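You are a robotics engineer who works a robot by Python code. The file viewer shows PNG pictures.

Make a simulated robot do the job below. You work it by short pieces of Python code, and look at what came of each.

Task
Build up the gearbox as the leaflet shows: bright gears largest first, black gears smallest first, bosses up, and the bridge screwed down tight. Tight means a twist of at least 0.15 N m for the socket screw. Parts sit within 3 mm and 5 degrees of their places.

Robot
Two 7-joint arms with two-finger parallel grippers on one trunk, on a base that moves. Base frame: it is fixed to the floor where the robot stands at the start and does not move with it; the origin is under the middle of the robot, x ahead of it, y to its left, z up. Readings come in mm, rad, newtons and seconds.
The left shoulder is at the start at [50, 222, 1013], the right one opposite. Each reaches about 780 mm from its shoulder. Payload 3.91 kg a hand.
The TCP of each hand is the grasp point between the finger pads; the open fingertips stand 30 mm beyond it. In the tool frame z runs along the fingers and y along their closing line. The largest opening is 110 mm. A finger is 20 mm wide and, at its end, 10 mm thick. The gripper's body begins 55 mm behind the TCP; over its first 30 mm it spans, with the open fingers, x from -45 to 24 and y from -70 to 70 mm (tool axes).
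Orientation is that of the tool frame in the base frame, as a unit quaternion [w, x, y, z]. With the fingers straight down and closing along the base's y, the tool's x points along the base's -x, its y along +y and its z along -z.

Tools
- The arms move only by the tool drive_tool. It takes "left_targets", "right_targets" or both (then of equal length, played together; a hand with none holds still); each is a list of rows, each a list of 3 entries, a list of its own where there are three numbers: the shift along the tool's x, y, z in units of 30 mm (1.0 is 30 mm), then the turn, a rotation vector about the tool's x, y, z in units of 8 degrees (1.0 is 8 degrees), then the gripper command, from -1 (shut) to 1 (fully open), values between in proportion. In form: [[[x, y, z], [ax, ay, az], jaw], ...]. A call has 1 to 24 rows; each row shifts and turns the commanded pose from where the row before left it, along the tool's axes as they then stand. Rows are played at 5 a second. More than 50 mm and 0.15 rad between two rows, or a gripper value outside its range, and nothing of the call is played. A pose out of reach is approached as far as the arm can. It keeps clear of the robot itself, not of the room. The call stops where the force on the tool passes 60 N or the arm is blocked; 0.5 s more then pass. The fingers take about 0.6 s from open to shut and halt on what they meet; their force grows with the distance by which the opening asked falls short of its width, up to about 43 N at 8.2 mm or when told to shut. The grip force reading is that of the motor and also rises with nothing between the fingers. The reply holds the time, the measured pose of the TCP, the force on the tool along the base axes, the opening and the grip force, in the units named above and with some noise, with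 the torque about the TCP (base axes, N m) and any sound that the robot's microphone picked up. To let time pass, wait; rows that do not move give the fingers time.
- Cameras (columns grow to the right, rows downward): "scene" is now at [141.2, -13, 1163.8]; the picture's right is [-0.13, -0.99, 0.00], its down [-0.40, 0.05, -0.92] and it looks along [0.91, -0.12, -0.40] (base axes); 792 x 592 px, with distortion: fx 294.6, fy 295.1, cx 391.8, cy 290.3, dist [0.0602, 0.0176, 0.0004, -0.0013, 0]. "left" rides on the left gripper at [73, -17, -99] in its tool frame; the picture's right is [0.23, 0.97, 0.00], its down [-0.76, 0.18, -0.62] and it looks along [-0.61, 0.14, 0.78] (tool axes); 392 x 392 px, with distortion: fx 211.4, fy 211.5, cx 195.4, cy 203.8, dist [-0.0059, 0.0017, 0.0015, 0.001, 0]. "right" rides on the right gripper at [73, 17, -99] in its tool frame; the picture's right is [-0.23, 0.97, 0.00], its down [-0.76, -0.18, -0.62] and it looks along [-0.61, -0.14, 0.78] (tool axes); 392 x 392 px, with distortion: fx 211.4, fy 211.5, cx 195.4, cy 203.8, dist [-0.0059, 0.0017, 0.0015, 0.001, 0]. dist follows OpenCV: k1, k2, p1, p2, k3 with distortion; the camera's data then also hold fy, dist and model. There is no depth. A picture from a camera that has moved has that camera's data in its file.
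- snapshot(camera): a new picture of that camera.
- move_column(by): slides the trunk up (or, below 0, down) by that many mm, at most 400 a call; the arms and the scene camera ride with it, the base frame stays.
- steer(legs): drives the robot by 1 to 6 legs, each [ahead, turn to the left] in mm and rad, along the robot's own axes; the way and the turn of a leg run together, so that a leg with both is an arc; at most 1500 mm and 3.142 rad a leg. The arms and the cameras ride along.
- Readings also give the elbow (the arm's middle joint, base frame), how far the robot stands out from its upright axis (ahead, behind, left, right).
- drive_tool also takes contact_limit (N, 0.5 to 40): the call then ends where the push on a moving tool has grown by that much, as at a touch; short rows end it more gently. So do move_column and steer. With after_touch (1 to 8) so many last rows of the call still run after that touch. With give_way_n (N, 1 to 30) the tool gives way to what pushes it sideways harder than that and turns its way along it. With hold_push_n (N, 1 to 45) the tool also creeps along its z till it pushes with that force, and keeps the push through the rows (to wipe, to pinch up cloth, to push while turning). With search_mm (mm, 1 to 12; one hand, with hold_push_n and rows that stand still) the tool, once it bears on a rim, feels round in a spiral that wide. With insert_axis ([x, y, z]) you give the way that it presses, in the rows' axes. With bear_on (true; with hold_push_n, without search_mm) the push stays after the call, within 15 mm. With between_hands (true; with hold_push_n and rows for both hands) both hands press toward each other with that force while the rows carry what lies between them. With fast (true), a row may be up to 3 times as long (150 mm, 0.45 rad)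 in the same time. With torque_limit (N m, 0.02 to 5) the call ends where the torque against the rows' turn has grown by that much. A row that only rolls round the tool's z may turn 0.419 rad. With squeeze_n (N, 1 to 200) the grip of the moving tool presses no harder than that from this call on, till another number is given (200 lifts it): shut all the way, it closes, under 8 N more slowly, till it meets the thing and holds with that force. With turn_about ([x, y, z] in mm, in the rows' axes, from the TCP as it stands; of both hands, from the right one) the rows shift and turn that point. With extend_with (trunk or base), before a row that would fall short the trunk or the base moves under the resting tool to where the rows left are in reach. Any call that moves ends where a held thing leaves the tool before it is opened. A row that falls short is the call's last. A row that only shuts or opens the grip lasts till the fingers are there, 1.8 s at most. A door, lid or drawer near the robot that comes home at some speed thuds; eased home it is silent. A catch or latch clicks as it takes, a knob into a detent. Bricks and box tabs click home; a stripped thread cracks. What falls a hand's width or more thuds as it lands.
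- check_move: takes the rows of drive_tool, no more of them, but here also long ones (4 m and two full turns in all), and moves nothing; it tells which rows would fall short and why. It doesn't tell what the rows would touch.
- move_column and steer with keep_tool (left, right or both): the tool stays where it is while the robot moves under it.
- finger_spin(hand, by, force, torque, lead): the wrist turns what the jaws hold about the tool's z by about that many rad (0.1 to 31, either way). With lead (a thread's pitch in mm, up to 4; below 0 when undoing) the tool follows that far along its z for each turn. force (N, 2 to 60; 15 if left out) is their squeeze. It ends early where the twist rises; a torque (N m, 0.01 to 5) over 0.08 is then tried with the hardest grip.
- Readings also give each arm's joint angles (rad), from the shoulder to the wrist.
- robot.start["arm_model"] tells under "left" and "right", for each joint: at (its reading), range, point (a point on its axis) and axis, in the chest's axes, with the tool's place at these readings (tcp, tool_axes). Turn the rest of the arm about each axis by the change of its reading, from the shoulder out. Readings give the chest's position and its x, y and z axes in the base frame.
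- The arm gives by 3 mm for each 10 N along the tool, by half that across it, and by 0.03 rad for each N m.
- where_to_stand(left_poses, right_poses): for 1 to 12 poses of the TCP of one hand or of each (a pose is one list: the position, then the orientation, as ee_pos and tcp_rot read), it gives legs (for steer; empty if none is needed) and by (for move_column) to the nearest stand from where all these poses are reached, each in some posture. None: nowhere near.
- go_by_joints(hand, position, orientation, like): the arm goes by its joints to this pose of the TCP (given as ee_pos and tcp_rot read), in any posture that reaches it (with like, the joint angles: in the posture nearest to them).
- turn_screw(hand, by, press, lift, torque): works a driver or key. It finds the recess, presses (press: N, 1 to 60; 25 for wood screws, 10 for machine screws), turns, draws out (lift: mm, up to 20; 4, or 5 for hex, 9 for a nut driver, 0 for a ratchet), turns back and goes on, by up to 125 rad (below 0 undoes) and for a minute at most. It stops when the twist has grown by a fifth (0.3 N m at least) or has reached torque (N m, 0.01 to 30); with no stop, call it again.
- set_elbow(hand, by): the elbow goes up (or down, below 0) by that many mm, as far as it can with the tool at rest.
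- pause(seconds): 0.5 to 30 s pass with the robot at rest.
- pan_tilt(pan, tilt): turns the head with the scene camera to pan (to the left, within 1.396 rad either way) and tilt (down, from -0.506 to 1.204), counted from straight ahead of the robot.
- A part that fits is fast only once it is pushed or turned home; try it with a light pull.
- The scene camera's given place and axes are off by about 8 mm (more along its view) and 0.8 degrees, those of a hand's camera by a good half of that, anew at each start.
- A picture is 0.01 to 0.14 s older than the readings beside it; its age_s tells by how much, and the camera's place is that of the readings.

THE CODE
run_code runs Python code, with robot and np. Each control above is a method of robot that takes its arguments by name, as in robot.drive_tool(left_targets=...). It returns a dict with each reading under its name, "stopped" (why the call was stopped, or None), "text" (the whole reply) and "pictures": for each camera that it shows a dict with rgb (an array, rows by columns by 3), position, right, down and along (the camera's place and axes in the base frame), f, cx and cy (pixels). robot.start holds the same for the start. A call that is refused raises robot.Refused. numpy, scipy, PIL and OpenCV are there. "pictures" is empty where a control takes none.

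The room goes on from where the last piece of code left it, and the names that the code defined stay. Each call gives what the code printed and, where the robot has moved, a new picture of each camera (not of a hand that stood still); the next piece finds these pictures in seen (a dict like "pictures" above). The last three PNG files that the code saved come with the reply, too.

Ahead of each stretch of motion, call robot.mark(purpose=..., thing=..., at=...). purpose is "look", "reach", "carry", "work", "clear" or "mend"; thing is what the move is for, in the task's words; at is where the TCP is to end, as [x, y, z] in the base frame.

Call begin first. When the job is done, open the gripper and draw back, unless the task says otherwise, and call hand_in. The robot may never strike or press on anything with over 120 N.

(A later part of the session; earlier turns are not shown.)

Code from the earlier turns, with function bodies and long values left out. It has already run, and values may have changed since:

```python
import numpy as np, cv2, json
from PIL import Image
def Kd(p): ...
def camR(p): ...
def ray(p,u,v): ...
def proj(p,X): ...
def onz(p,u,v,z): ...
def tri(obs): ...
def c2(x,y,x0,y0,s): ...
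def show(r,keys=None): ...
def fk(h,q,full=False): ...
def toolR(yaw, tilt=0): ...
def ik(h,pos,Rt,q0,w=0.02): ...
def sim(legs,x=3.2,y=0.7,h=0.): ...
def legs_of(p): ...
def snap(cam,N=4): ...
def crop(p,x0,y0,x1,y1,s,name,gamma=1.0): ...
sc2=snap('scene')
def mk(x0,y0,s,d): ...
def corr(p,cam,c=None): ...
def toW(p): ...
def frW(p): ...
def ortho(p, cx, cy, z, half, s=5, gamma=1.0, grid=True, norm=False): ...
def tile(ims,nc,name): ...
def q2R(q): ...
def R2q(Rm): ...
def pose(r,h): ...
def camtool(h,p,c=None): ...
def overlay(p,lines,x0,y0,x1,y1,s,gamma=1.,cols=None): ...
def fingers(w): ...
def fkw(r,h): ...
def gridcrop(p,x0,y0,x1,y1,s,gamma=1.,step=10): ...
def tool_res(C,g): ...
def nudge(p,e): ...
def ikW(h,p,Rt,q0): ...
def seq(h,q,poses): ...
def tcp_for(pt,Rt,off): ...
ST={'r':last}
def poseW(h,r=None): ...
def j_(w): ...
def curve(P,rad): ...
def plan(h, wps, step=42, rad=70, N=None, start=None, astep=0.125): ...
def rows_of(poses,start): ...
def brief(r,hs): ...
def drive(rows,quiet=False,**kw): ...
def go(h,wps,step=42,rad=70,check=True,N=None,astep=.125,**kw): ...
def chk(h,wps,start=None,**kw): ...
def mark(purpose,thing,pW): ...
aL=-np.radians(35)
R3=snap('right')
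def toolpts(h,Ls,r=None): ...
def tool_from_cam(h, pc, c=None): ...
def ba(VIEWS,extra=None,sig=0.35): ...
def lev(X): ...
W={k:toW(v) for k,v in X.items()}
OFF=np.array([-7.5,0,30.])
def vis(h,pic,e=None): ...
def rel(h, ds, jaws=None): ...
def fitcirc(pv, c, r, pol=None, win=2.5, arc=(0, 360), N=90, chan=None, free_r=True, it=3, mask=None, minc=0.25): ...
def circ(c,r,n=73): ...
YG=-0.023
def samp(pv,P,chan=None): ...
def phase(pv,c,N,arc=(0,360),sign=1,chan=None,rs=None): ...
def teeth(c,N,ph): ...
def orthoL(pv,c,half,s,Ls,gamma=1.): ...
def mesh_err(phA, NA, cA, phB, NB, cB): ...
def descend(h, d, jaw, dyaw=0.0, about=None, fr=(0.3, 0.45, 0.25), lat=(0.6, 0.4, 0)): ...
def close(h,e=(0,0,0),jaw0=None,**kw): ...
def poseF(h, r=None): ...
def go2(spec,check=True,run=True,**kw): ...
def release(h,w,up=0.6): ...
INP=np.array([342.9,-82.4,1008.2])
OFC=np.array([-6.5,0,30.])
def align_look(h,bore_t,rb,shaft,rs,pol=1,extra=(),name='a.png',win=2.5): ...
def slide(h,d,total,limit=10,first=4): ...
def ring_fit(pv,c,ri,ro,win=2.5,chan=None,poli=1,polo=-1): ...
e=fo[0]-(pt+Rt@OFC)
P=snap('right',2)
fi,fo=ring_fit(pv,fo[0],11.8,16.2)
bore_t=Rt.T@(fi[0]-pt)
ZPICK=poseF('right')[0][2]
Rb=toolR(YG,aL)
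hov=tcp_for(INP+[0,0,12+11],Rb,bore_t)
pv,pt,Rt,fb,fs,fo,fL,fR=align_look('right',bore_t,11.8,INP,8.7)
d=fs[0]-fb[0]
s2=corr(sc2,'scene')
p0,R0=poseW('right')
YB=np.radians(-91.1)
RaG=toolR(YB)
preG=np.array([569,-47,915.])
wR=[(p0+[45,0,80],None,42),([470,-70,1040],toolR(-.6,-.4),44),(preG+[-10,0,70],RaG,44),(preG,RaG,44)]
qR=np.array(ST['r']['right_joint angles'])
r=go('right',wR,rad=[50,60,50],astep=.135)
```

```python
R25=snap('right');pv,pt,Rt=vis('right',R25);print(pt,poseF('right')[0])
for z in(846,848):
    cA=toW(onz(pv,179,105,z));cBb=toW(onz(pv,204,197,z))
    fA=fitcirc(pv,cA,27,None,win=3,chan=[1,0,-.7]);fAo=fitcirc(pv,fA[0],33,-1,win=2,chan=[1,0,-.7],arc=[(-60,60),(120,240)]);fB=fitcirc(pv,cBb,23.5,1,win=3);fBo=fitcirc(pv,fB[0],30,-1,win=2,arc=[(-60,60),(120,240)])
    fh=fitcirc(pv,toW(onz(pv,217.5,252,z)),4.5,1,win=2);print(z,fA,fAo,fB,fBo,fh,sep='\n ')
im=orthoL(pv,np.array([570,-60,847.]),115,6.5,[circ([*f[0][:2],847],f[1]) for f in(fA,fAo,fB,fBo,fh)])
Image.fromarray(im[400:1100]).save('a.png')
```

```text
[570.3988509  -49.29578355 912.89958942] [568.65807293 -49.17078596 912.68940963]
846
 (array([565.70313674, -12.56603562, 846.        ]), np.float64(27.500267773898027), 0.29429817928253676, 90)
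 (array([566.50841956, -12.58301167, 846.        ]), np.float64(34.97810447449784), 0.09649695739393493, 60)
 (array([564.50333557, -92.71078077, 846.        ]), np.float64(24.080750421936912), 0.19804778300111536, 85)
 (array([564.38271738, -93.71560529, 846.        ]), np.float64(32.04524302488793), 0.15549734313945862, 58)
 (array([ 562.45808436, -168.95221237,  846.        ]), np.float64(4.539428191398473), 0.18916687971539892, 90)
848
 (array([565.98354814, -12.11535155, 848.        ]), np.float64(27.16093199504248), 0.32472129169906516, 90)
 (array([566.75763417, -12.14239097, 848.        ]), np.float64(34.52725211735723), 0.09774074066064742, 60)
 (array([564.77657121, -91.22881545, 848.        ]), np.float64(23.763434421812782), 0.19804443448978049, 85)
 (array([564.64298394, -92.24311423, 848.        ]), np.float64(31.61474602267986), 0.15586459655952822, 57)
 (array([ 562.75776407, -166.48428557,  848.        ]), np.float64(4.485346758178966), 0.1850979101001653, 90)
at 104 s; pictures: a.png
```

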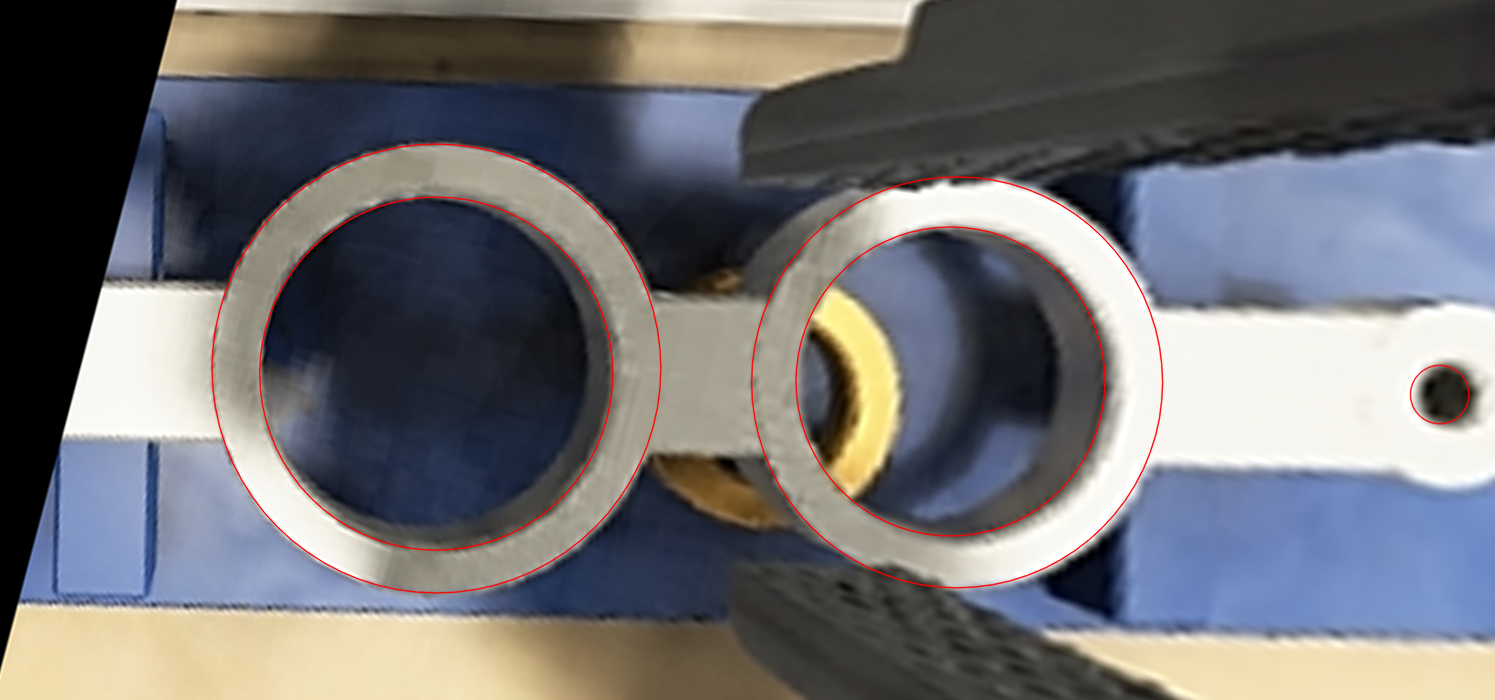

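```python
d=np.array([565.9-pt[0],-52.2-pt[1],-44]);print(d)
mark('reach','bridge, which covers the output washer',pt+d)
r=descend('right',d,46)
def bridge_fit(pv,pt,Rt,cA,cB):
    # ring centres; the height is set by their known spacing of 78 mm
    o=toW(pv['position']);cA=np.array(cA,float);cB=np.array(cB,float)
    for k in range(2):
        fA=fitcirc(pv,cA,34,-1,win=3,chan=[1,0,-.7],arc=[(-55,55),(125,235)]);fB=fitcirc(pv,cB,23.4,None,win=3)
        fAi=fitcirc(pv,fA[0],26.8,None,win=2,chan=[1,0,-.7])
        s=78/np.linalg.norm(fAi[0]-fB[0]);cA=o+(fAi[0]-o)*s;cB=o+(fB[0]-o)*s
    print(' A',cA.round(2),round(fAi[1],2),round(fAi[2],2),'outer',fA[0].round(2),round(fA[1],2),' B',cB.round(2),round(fB[1],2),round(fB[2],2),'in tool',(Rt.T@(cA-pt)).round(2),(Rt.T@(cB-pt)).round(2));return cA,cB
P=snap('right',2);pv,pt,Rt=vis('right',P);print(pt)
cA,cB=bridge_fit(pv,pt,Rt,[566.6,-11.5,850],[565.1,-89.3,850])
Image.fromarray(overlay(pv,[circ(cA,26.8),circ(cA,34),circ(cB,23.4),circ(cB,31)],60,60,340,290,4.5,.8)).save('a.png')
```

```text
[ -4.4988509   -2.90421645 -44.        ]
t 104.8 stopped: None
  right [564.8 -50.1 869.7] yaw,tilt,roll [-91.5   0.1  -0.1] F [ 0.1 -0.2  0.7] T [0.01 0.   0.03] w 45.1 g 0.0 q [1.714, 0.024, -2.213, 0.883, -1.021, 1.197, -0.841]
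  > right joints allow a turn about the tool's z of: [3.84, -2.094]
  chest [  -1.2   -1.1 1123.8]
[565.7517806  -48.58966906 869.04700247]
 A [566.79  -8.73 849.49] 26.21 0.09 outer [566.77  -8.95 849.5 ] 34.02  B [564.98 -86.71 849.49] 23.26 0.1 in tool [39.87  0.08 19.54] [-38.13   0.2   19.57]
at 105 s; pictures: scene, right, a.png
```

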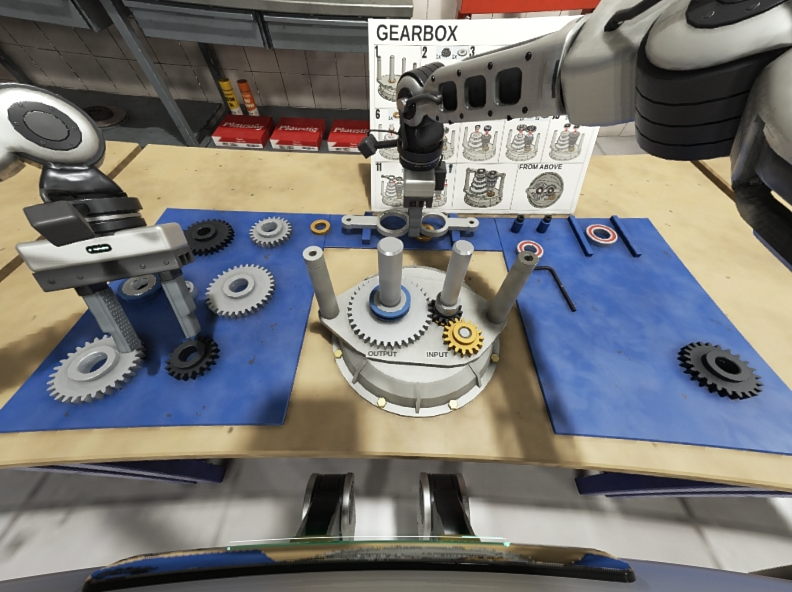

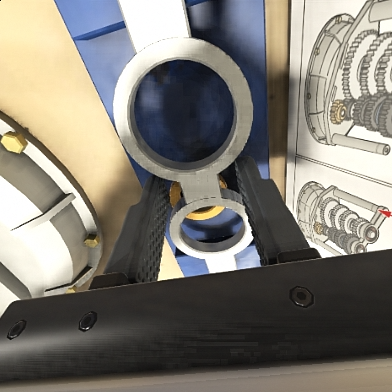

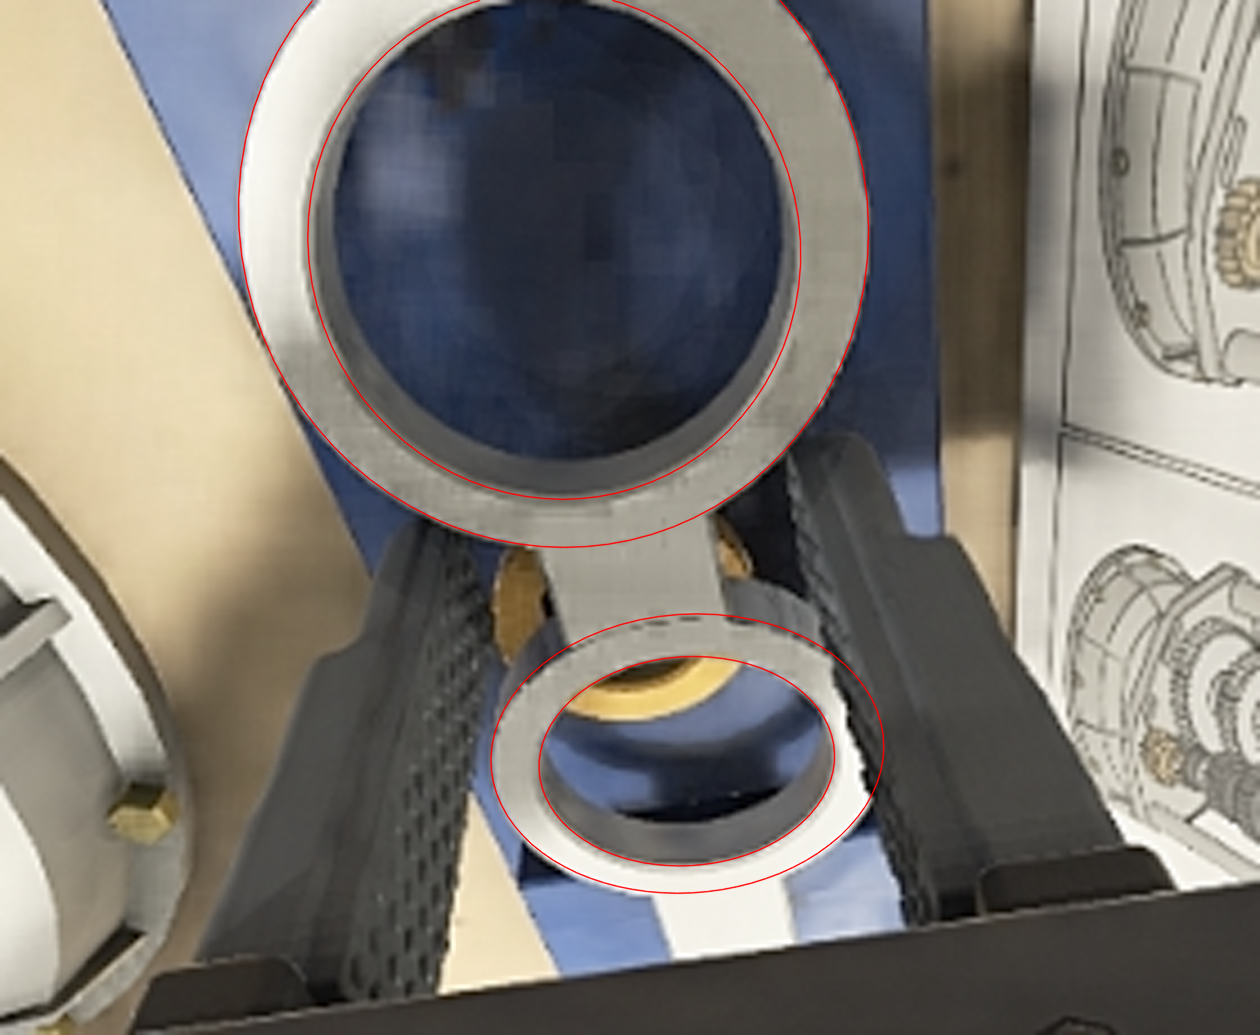

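```python
r=close('right',[0,-.8,0]);ZBR=poseF('right')[0][2]
P=snap('right',2);pv,pt,Rt=vis('right',P);cA,cB=bridge_fit(pv,pt,Rt,cA,cB);tA=Rt.T@(cA-pt);tBb=Rt.T@(cB-pt)
mark('carry','bridge, to the free mat',pt+[0,0,35])
r=drive({'right':rel('right',[[0,0,8],[0,0,17],[0,0,10]])})
P=snap('right',2);pv,pt,Rt=vis('right',P);cA,cB=bridge_fit(pv,pt,Rt,pt+Rt@tA,pt+Rt@tBb)
crop(snap('scene'),320,170,520,270,7,'a.png')
```

```text
t 110.4 stopped: None
  right [564.8 -51.5 871.1] yaw,tilt,roll [-91.5   0.1  -0.1] F [0.8 0.3 1. ] T [-0.01 -0.01  0.02] w 26.8 g 43.0 q [1.716, 0.026, -2.213, 0.885, -1.023, 1.197, -0.843]
  > right joints allow a turn about the tool's z of: [3.84, -2.094]
  chest [  -1.1   -1.2 1123.8]
 A [566.56 -10.85 851.77] 26.26 0.08 outer [566.52 -11.21 851.42] 34.09  B [564.43 -88.82 851.77] 23.31 0.19 in tool [40.88  0.11 19.58] [-37.12  -0.    19.72]
t 111.7 stopped: None
  right [564.7 -54.7 905.4] yaw,tilt,roll [-91.5   0.1  -0.1] F [-1.3  1.2 -1.5] T [-0.04  0.02  0.03] w 26.8 g 43.3 q [1.782, 0.052, -2.185, 0.923, -1.014, 1.25, -0.834]
  > right joints allow a turn about the tool's z of: [3.84, -2.094]
  chest [  -0.3   -1.6 1125.2]
 A [565.92 -12.48 886.74] 26.78 0.2 outer [566.68 -12.52 886.75] 34.1  B [564.61 -90.47 886.77] 23.32 0.15 in tool [40.61 -0.75 19.83] [-37.39   0.05  19.97]
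at 113 s; pictures: scene, right, a.png
```

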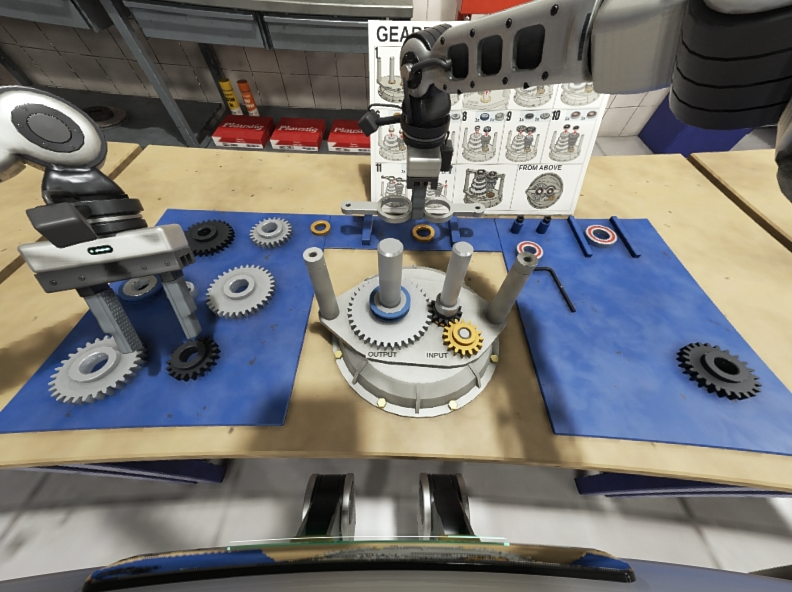

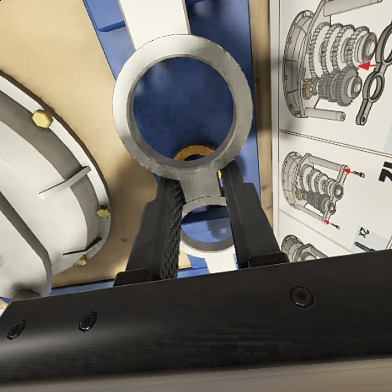

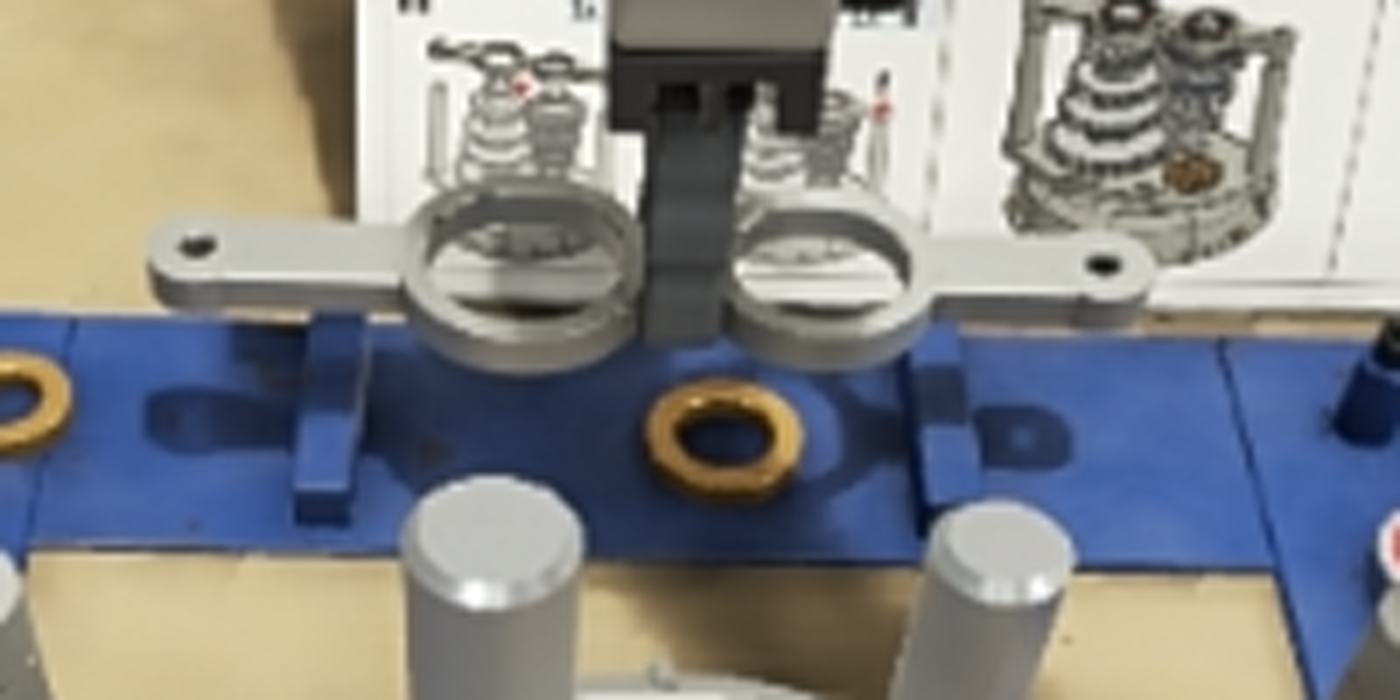

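```python
p0,R0=poseW('right');BRP=np.array([425,-455,866.])
mark('carry','bridge, to the free mat',BRP-[0,0,10])
r=go('right',[([555,-120,925],R0,None),([500,-360,925],R0,None),(BRP+[0,0,35],R0,None),(BRP,R0,None)],rad=[50,90,25])
z=poseF('right')[0][2]
r=drive({'right':rel('right',[[0,0,-(z-852)/4]]*4)},contact_limit=4);print(poseF('right')[0],ZBR-poseF('right')[0][2])
```

```text
t 115.9 stopped: None
  right [ 424.3 -453.8  866.5] yaw,tilt,roll [-91.5   0.2  -0.1] F [ 0.1 -0.3 -2. ] T [-0.04 -0.    0.02] w 26.8 g 43.3 q [1.847, 1.258, -2.175, 1.545, -1.473, 1.236, -1.3]
  > right joints allow a turn about the tool's z of: [4.189, -1.571]
  chest [  -0.7   -1.1 1130.4]
t 117.4 stopped: stopped in row 4 (right hand): the force on the tool changed by as much as was asked; the commanded pose now lies on the row's line, as far along as the tool got
  right [ 425.8 -453.3  856.3] yaw,tilt,roll [-91.5   0.1  -0.1] F [-0.6 -0.1 -0.4] T [-0.18 -0.06 -0.01] w 26.7 g 43.2 q [1.819, 1.248, -2.176, 1.536, -1.475, 1.206, -1.3]
  > right joints allow a turn about the tool's z of: [4.189, -1.571]
  > stopped in row 4 (right hand): the force on the tool changed by as much as was asked; the commanded pose now lies on the row's line, as far along as the tool got
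  chest [  -0.8   -1.  1130.4]
[ 425.32875374 -453.71631525  855.84640109] 14.540724332330115
at 117 s; pictures: scene, right
```

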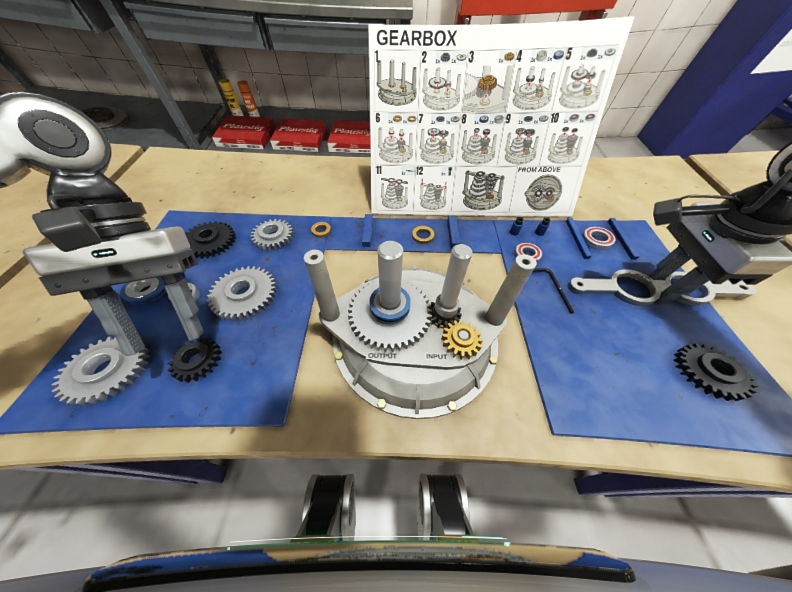

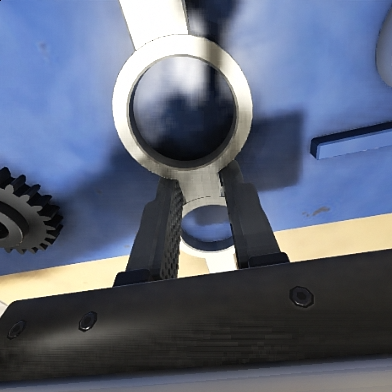

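```python
mark('clear','bridge',poseW('right')[0]+[0,0,55])
r=release('right',42)
P=snap('left');pv,pt,Rt=vis('left',P);print(pt,poseF('left')[0])
fi,fo=ring_fit(pv,toW(onz(pv,186,180,843)),12.2,20.5,win=3,polo=None)
im0=overlay(pv,[circ(fi[0],fi[1]),circ(fo[0],fo[1])],130,120,280,250,5,1.)
d=fi[0]-(pt+Rt@OFF);d[2]=868-poseF('left')[0][2];print(d)
mark('reach','second black gear',pt+d)
rowsL=rel('left',[[.6*d[0],.6*d[1],.3*d[2]],[.4*d[0],.4*d[1],.45*d[2]],[0,0,.25*d[2]]],[52,52,52]);rowsR=rel('right',[[0,0,12],[0,0,28],[0,0,15]])
r=drive({'left':rowsL,'right':rowsR})
P=snap('left');pv,pt,Rt=vis('left',P);print(pt,poseF('left')[0])
fi,fo=ring_fit(pv,fi[0],12.2,20.5,win=3,polo=None)
e=fi[0]-(pt+Rt@OFF);e[2]=867.2-poseF('left')[0][2];print(e)
tile([im0,overlay(pv,[circ(fi[0],fi[1]),circ(fo[0],fo[1])],130,120,280,250,5,1.)],2,'a.png')
```

```text
t 118.5 stopped: None
  right [ 427.  -453.8  855.9] yaw,tilt,roll [-91.5   0.1  -0.1] F [0.1 1.  1. ] T [0.   0.   0.01] w 41.3 g 0.0 q [1.82, 1.246, -2.175, 1.534, -1.473, 1.208, -1.3]
  > right joints allow a turn about the tool's z of: [4.189, -1.571]
  chest [  -0.7   -1.  1130.4]
[306.02351988 273.4166774  916.56952956] [305.79737324 273.03332537 916.88272253]
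 inner [295.67 268.96 843.  ] 12.06 0.1 81  outer [295.8  268.75 843.  ] 19.5 0.2 86
[  0.39888618  -1.20381979 -48.88272253]
t 119.6 stopped: None
  left [306.5 268.8 867.7] yaw,tilt,roll [ 17.5 -35.5   0.1] F [0.4 0.4 0. ] T [-0.02  0.02  0.02] w 52.4 g 0.1 q [1.388, 1.105, -1.703, 1.843, 1.939, -1.634, 1.012]
  right [ 425.1 -450.6  912.6] yaw,tilt,roll [-91.5  -0.    0. ] F [-0.2  0.2 -0.4] T [-0.01  0.02 -0.02] w 41.3 g 0.1 q [1.929, 1.29, -2.107, 1.581, -1.475, 1.379, -1.288]
  > left joints allow a turn about the tool's z of: [4.014, -2.094]
  > right joints allow a turn about the tool's z of: [4.189, -1.571]
  chest [  -0.8   -1.  1130.4]
[305.72204449 269.60336534 867.45809494] [306.27961849 268.51529441 867.83546945]
 inner [294.52 269.52 843.  ] 12.15 0.08 90  outer [294.55 269.57 843.  ] 19.47 0.11 88
[-0.41822062  3.18647192 -0.63546945]
at 120 s; pictures: scene, right, left, a.png
```

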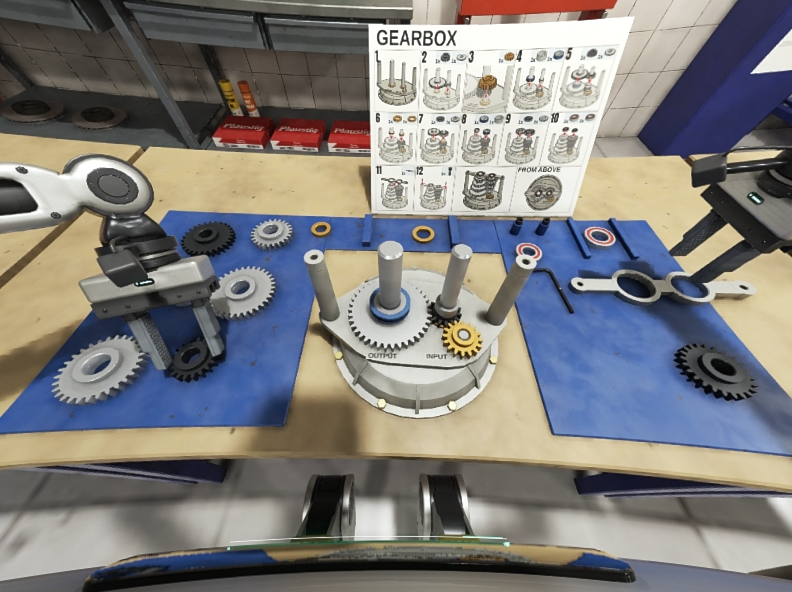

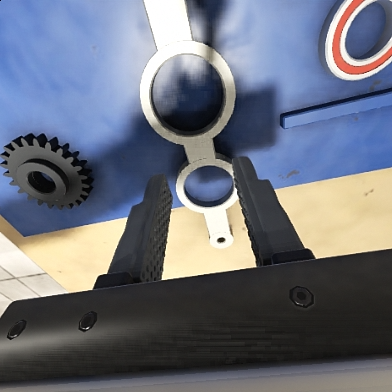

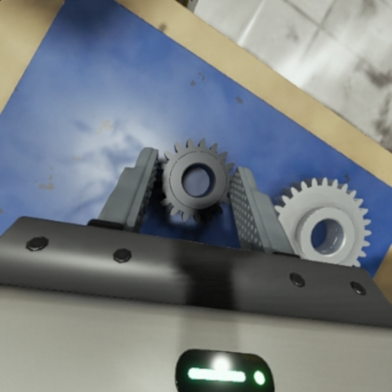

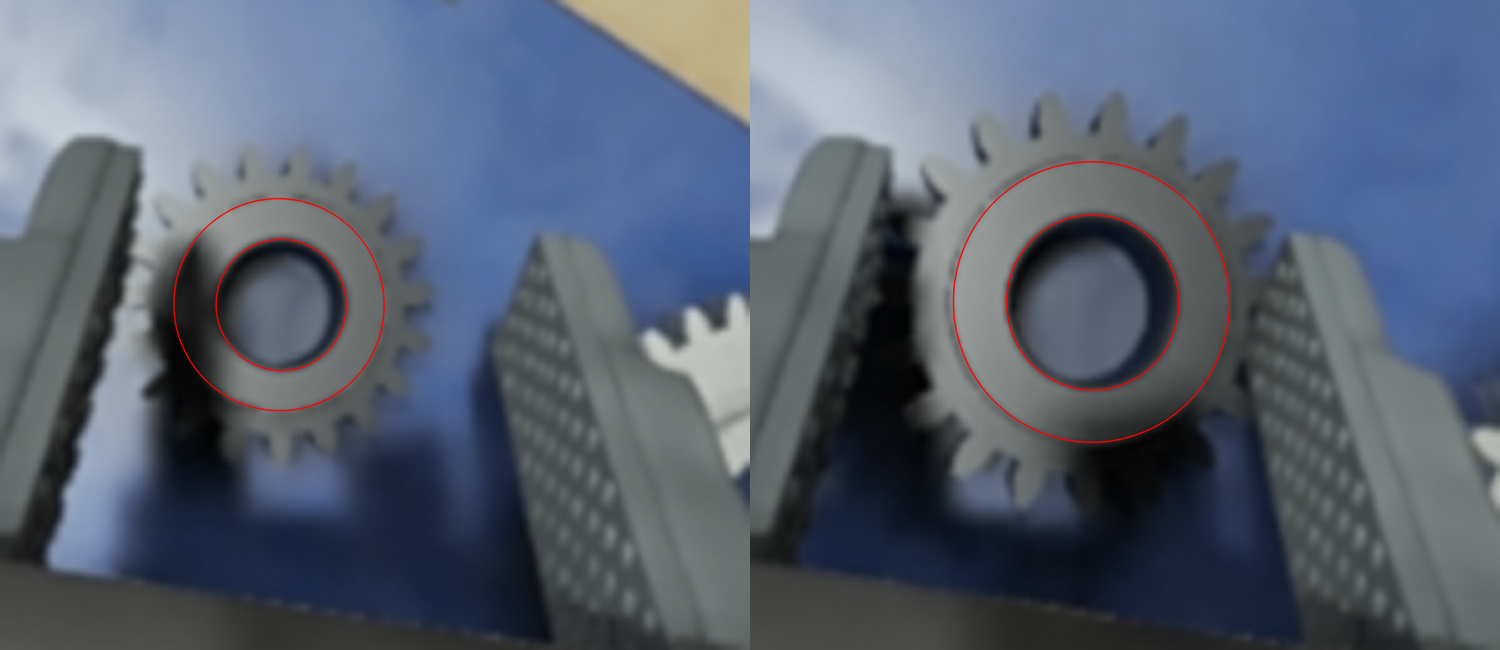

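```python
r=close('left',e*[.85,.85,1]);ZPICK=poseF('left')[0][2]
P=snap('left',2);pv,pt,Rt=vis('left',P);fi,fo=ring_fit(pv,fi[0],12.2,19.5,polo=None);bore_t=Rt.T@(fi[0]-pt);print(bore_t,ZPICK)
assert 36<r['left_gripper_width']<42
Rb=toolR(YG,aL);hov=tcp_for(INP+[0,0,20+11],Rb,bore_t);p0,R0=poseW('left')
mark('carry','second black gear',hov)
r=go('left',[(p0+[0,0,100],None,None),([325,170,1088],toolR(.1,aL),None),(hov+[0,30,20],Rb,None),(hov,Rb,None)],step=42,rad=[60,70,25])
if r: pv,pt,Rt,fb,fs,fo,fL,fR=align_look('left',bore_t,12.2,INP,8.7)
```

```text
t 120.4 stopped: None
  left [306.8 273.1 869.4] yaw,tilt,roll [ 17.2 -35.4   0.1] F [-1.   0.6  0.3] T [-0.03  0.02  0.  ] w 38.2 g 43.3 q [1.388, 1.114, -1.702, 1.841, 1.937, -1.641, 1.002]
  > left joints allow a turn about the tool's z of: [4.014, -2.094]
  chest [  -0.7   -1.  1130.4]
 inner [293.68 268.91 843.  ] 12.07 0.09 90  outer [293.85 268.84 843.  ] 19.46 0.1 86
[-4.12062752 -0.01597038 27.19123837] 868.8905250923615
t 123.6 stopped: None
  left [ 356.6  -81.  1064.3] yaw,tilt,roll [ -0.9 -35.1   0.1] F [ 0.8 -0.  -2.7] T [-0.03 -0.09  0.02] w 38.2 g 42.9 q [1.749, -0.101, -1.522, 1.068, 2.3, -1.895, 1.295]
  > left joints allow a turn about the tool's z of: [4.363, -1.92]
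  chest [   0.2    0.2 1132.4]
tcp [ 355.6  -83.2 1064.3] [ 357.   -81.6 1064.4]
bore ([343.5, -82.92, 1039.62], 12.28, 0.0, 67)
shaft ([340.54, -84.12, 1008.2], 8.42, 0.12, 90)
other ([342.36, -6.76, 1008.2], 11.49, 0.1, 80)
posts ([344.35, 79.57, 991.2], 11.26, 0.1, 90) ([338.74, -157.38, 991.2], 10.76, 0.1, 90)
at 124 s; pictures: scene, left, a.png
```

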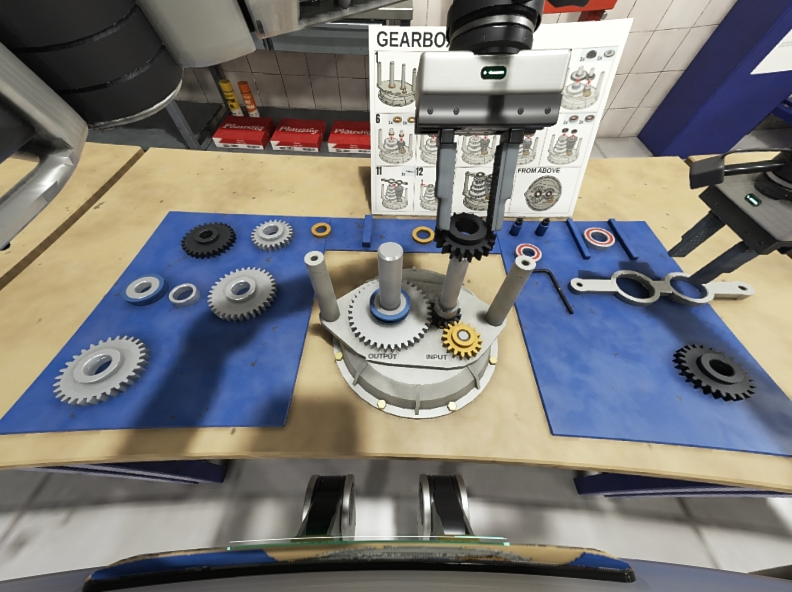

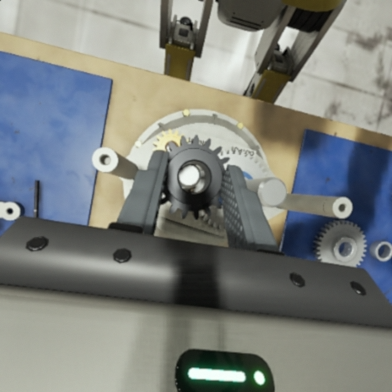

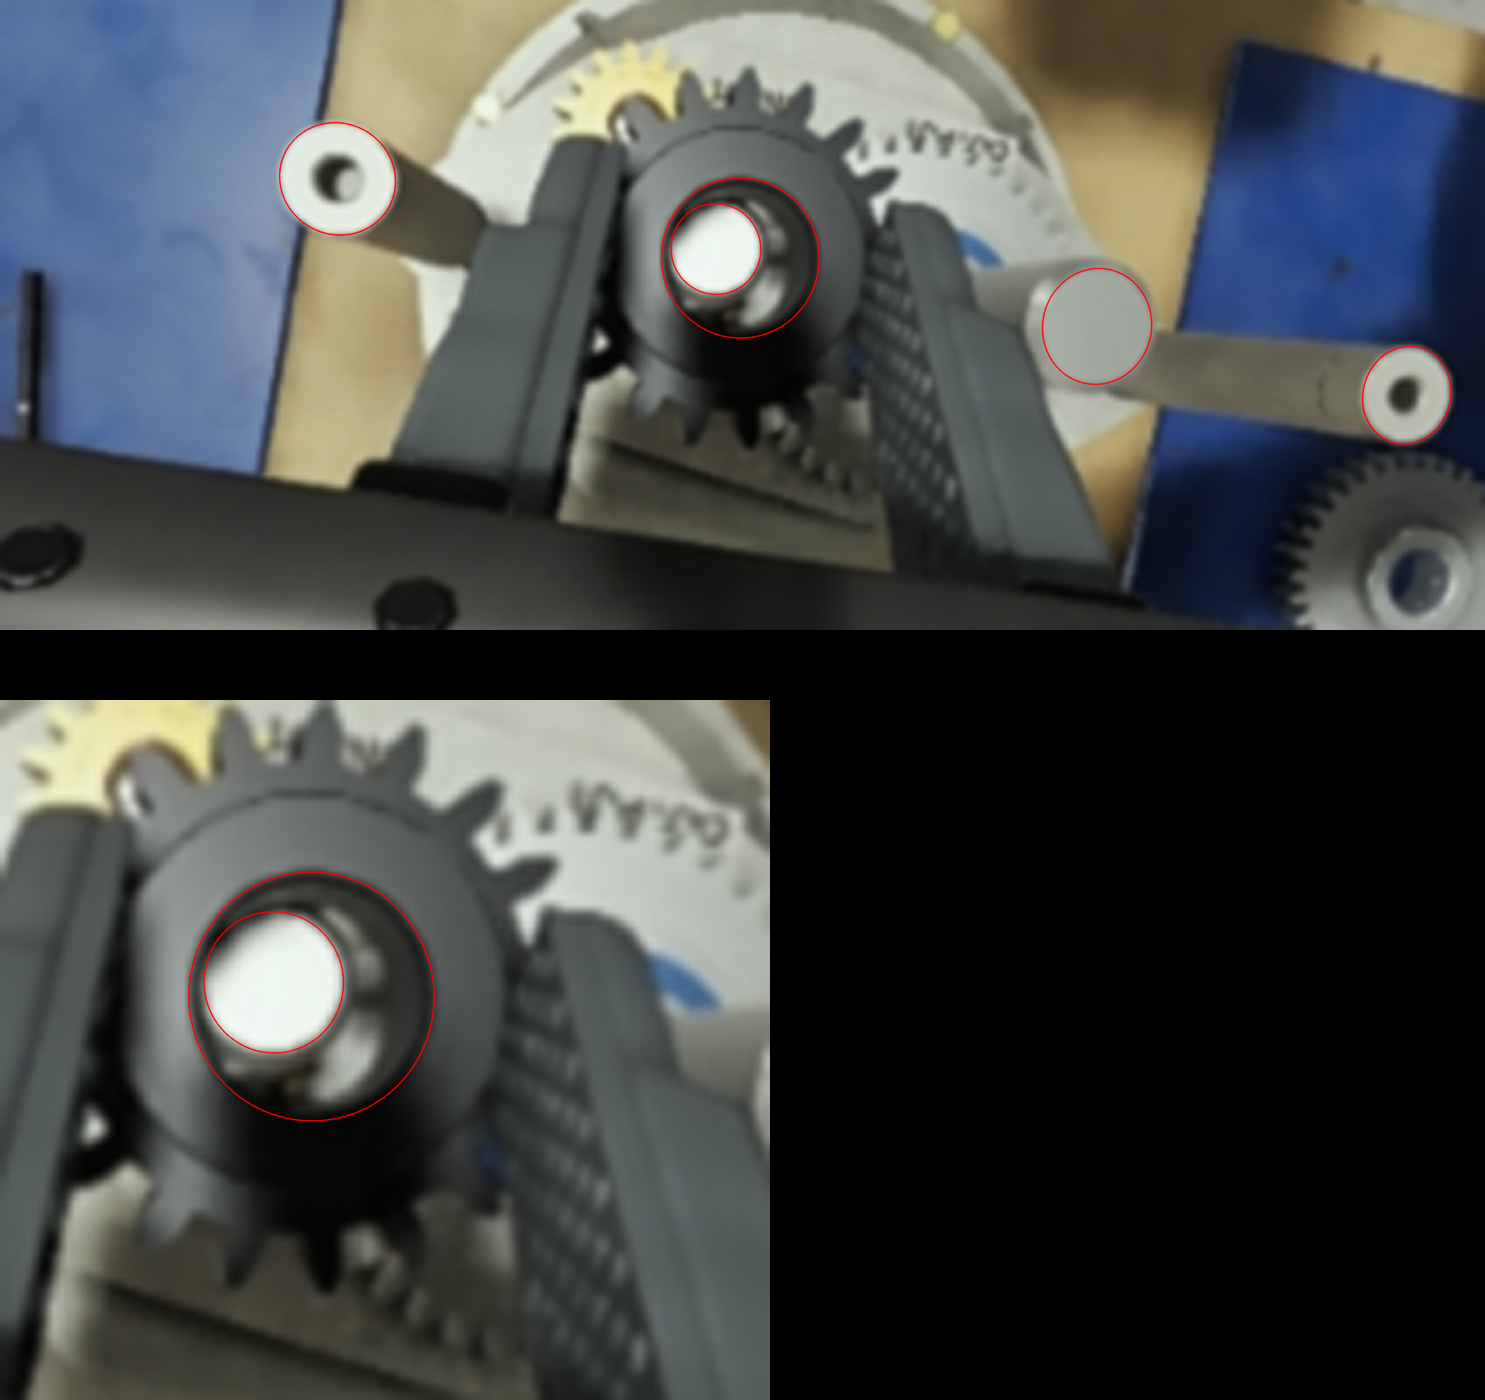

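```python
def look2(h,bt,rb,shaft,rs,pol=1):
    P=snap(h,2);pv,pt,Rt=vis(h,P)
    fb=fitcirc(pv,pt+Rt@bt,rb,pol,win=1.5,it=2);fs=fitcirc(pv,shaft,rs,-1,win=2.5,it=2)
    print('bore',fb[0].round(2),round(fb[1],2),round(fb[2],2),'shaft',fs[0].round(2),round(fs[1],2),round(fs[2],2));d=fs[0]-fb[0];d[2]=0
    return d,(abs(fs[1]-rs)<.6 and fs[2]<.3)
def insert(h,d,bt,rb,shaft_seen,rs,zseat,thing,limit=10,gap=7,stop=None):
    p=poseW(h)[0];mark('carry',thing,[p[0]+d[0],p[1]+d[1],zseat]);d=np.array([d[0],d[1],0.])
    if np.linalg.norm(d)>2.0:
        drive({h:rel(h,[d*.85+[0,0,-gap*.55],[0,0,-gap*.45]])},quiet=True)
        d2,ok=look2(h,bt,rb,shaft_seen,rs);print('left over',d2.round(2),ok)
        if np.linalg.norm(d2)>2.5: return None
        d=d2 if ok else d2*.5
    z=poseF(h)[0][2]
    return slide(h,d*.8,z-zseat+5 if stop is None else z-stop,limit,first=2.5)
bore_t=Rt.T@(fb[0]-pt)
r=insert('left',[-2.95,-1.4],bore_t,12.25,fs[0],8.6,ZPICK+81,'second black gear')
print('rise over pick',poseF('left')[0][2]-ZPICK)
```

```text
bore [ 340.59  -82.04 1031.66] 12.33 0.01 shaft [ 340.62  -83.44 1008.2 ] 8.76 0.09
left over [ 0.03 -1.4   0.  ] True
t 129.6 stopped: stopped in row 23 (left hand): the force on the tool changed by as much as was asked; the commanded pose now lies on the row's line, as far along as the tool got
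  left [354.5 -82.7 952.4] yaw,tilt,roll [ -1.1 -35.   -0. ] F [-0.1  0.8 -2.4] T [-0.03 -0.08  0.02] w 38.2 g 42.9 q [1.569, -0.082, -1.656, 1.138, 2.176, -1.712, 1.22]
  > left joints allow a turn about the tool's z of: [4.363, -2.094]
  > stopped in row 23 (left hand): the force on the tool changed by as much as was asked; the commanded pose now lies on the row's line, as far along as the tool got
  chest [   0.3   -0.8 1132.1]
z [354.3 -83.4 952.3]
rise over pick 83.45729908441285
at 130 s; pictures: scene, left
```

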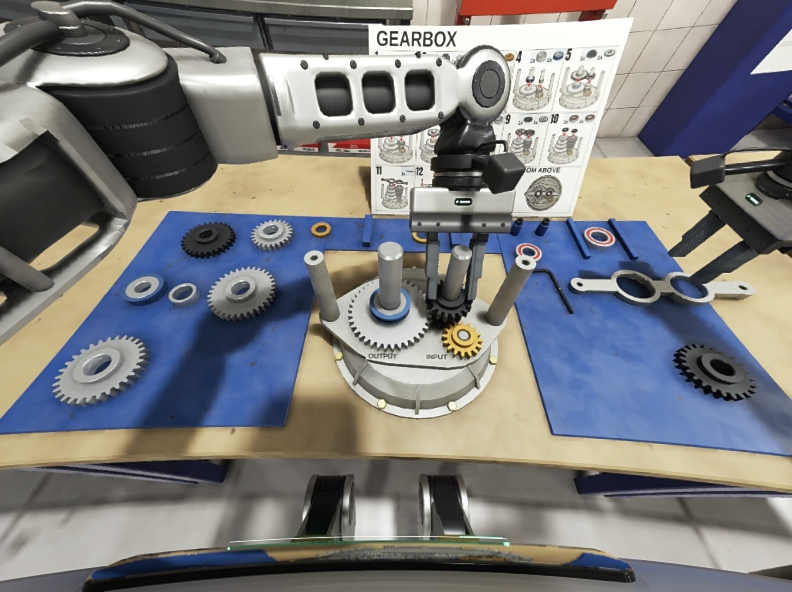

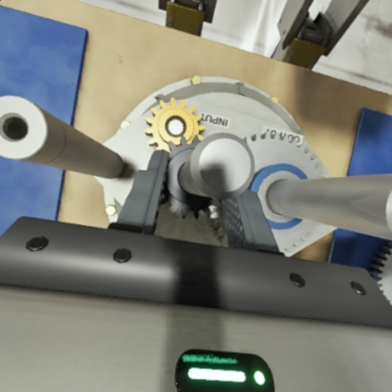

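```python
mark('clear','second black gear',poseW('left')[0]+[40,0,70])
r=release('left',49)
p0,R0=poseW('left');RaL=toolR(.4,aL);preL=tcp_for([414.5,241,838+50],RaL,OFF)
wL=[(p0+[40,0,70],None,50),(p0+[50,35,115],None,52),([415,170,1050],RaL,58),(preL+[0,-5,45],RaL,60),(preL,RaL,60)]
OFW=np.array([-8.,0,30.]);RaS=toolR(-1.5,aL);preS=tcp_for([559,-70,826.5+50],RaS,OFW)
wR=[([480,-330,945],toolR(-1.55,-.25),52),(preS+[-10,-30,35],RaS,58),(preS,RaS,58)]
mark('reach','second bright gear',preL)
r=go2({'left':(wL,dict(rad=[40,40,80,30])),'right':(wR,dict(rad=[80,30]))})
```

```text
t 130.7 stopped: None
  left [352.4 -82.4 953.7] yaw,tilt,roll [ -1.1 -35.   -0. ] F [-0.5 -0.3 -0.1] T [-0.02  0.    0.01] w 49.2 g 0.1 q [1.571, -0.08, -1.655, 1.143, 2.176, -1.712, 1.223]
  > left joints allow a turn about the tool's z of: [4.363, -2.094]
  chest [   0.3   -0.8 1132.2]
rows {'left': 13, 'right': 11}
t 133.9 stopped: None
  left [423.8 247.4 917.7] yaw,tilt,roll [ 22.7 -34.9  -0. ] F [ 0.1 -0.9  0.2] T [-0.05  0.05  0.01] w 59.1 g 0.0 q [1.508, 0.796, -1.681, 1.346, 2.058, -1.772, 0.96]
  right [557.5 -83.5 907.5] yaw,tilt,roll [-85.7 -35.3   0.2] F [ 0.1 -0.7 -0.3] T [-0.01 -0.    0.04] w 57.6 g 0.1 q [1.552, 0.466, -1.805, 1.094, -0.878, 1.075, -1.241]
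  > left joints allow a turn about the tool's z of: [4.014, -2.094]
  > right joints allow a turn about the tool's z of: [4.538, -1.745]
  chest [   0.3   -0.3 1136.1]
at 134 s; pictures: scene, right, left
```

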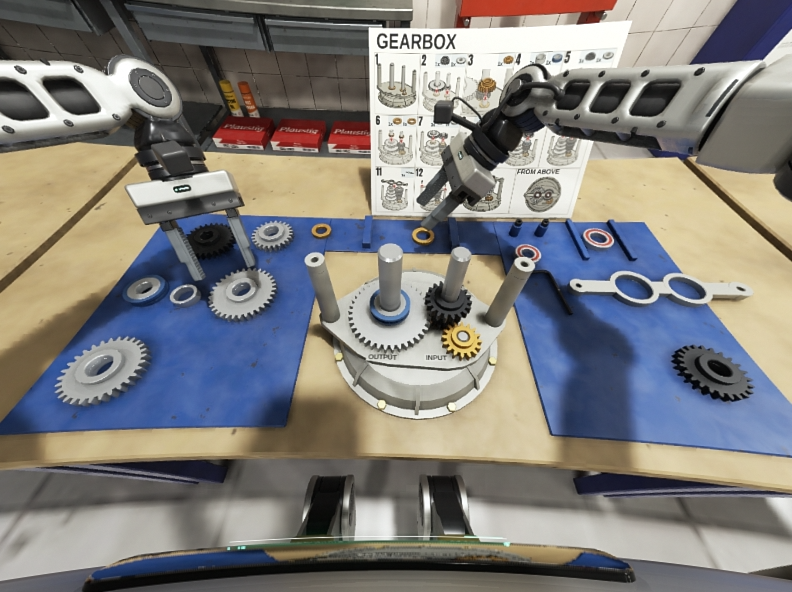

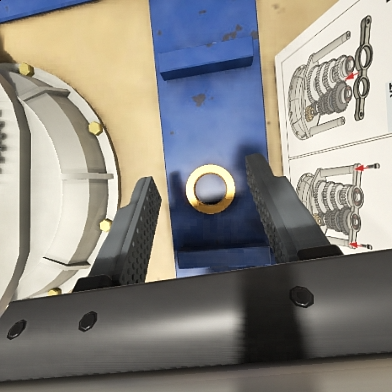

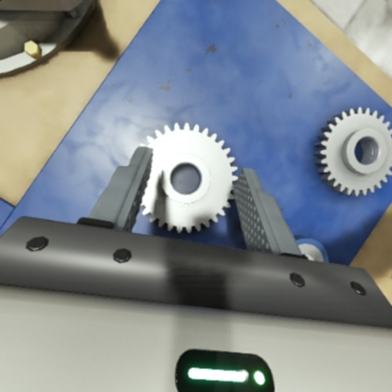

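```python
L26=snap('left');sc26=snap('scene');R26=snap('right');pv,pt,Rt=vis('left',L26);s26=corr(sc26,'scene')
print('posts',fitcirc(s26,W['postL'],4,1)[0],fitcirc(s26,W['postR'],4,1)[0])
fi,fo=ring_fit(pv,toW(onz(pv,185,178,843)),14.8,23,win=3,polo=None)
cF=fi[0]-[0,0,7.5]
for N in(32,33,34): print(N,phase(pv,cF,N))
phB=phase(pv,cF,33)[0]
c3=np.array([342.8,-82.1,885+34.])
for N in(18,19,20): print('blk2',N,phase(s26,c3,N,(120,240)),phase(s26,c3,N,[(-100,-30),(30,80)],-1))
phA=phase(s26,c3,19,(120,240))[0]
pr,ptr,Rtr=vis('right',R26);wi,wo=ring_fit(pr,toW(onz(pr,210,188,830)),14.5,22.5,win=3,chan=[1,0,-1])
tile([orthoL(pv,cF,60,6.3,teeth(cF,33,phB),1.5),orthoL(s26,c3,40,9.45,teeth(c3,19,phA),.5),orthoL(pr,wi[0],35,10.8,[circ(wi[0],wi[1]),circ(wo[0],wo[1])])],2,'a.png')
```

```text
posts [346.94969626  81.81464931 989.40214764] [ 341.33865263 -155.16966257  989.21636292]
 inner [412.51 239.64 843.  ] 14.6 0.09 90  outer [412.5  239.38 843.  ] 22.58 0.2 70
32 (0.9809672301185488, 0.21456822436254397)
33 (4.53911683831306, 0.8114504851238131)
34 (8.748467104958564, 0.27280847626469035)
blk2 18 (4.979752147964021, 0.7998368800394852) (17.401822844028104, 0.675452492484188)
blk2 19 (14.288906744791625, 0.9691377815384118) (14.830391959633083, 0.47050835760352094)
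blk2 20 (4.5629665431960404, 0.8553864832396523) (5.617369177367965, 0.1765830230895141)
 inner [558.02 -70.95 830.  ] 13.91 0.1 90  outer [557.76 -70.42 830.  ] 22.36 0.11 90
at 134 s; pictures: a.png
```

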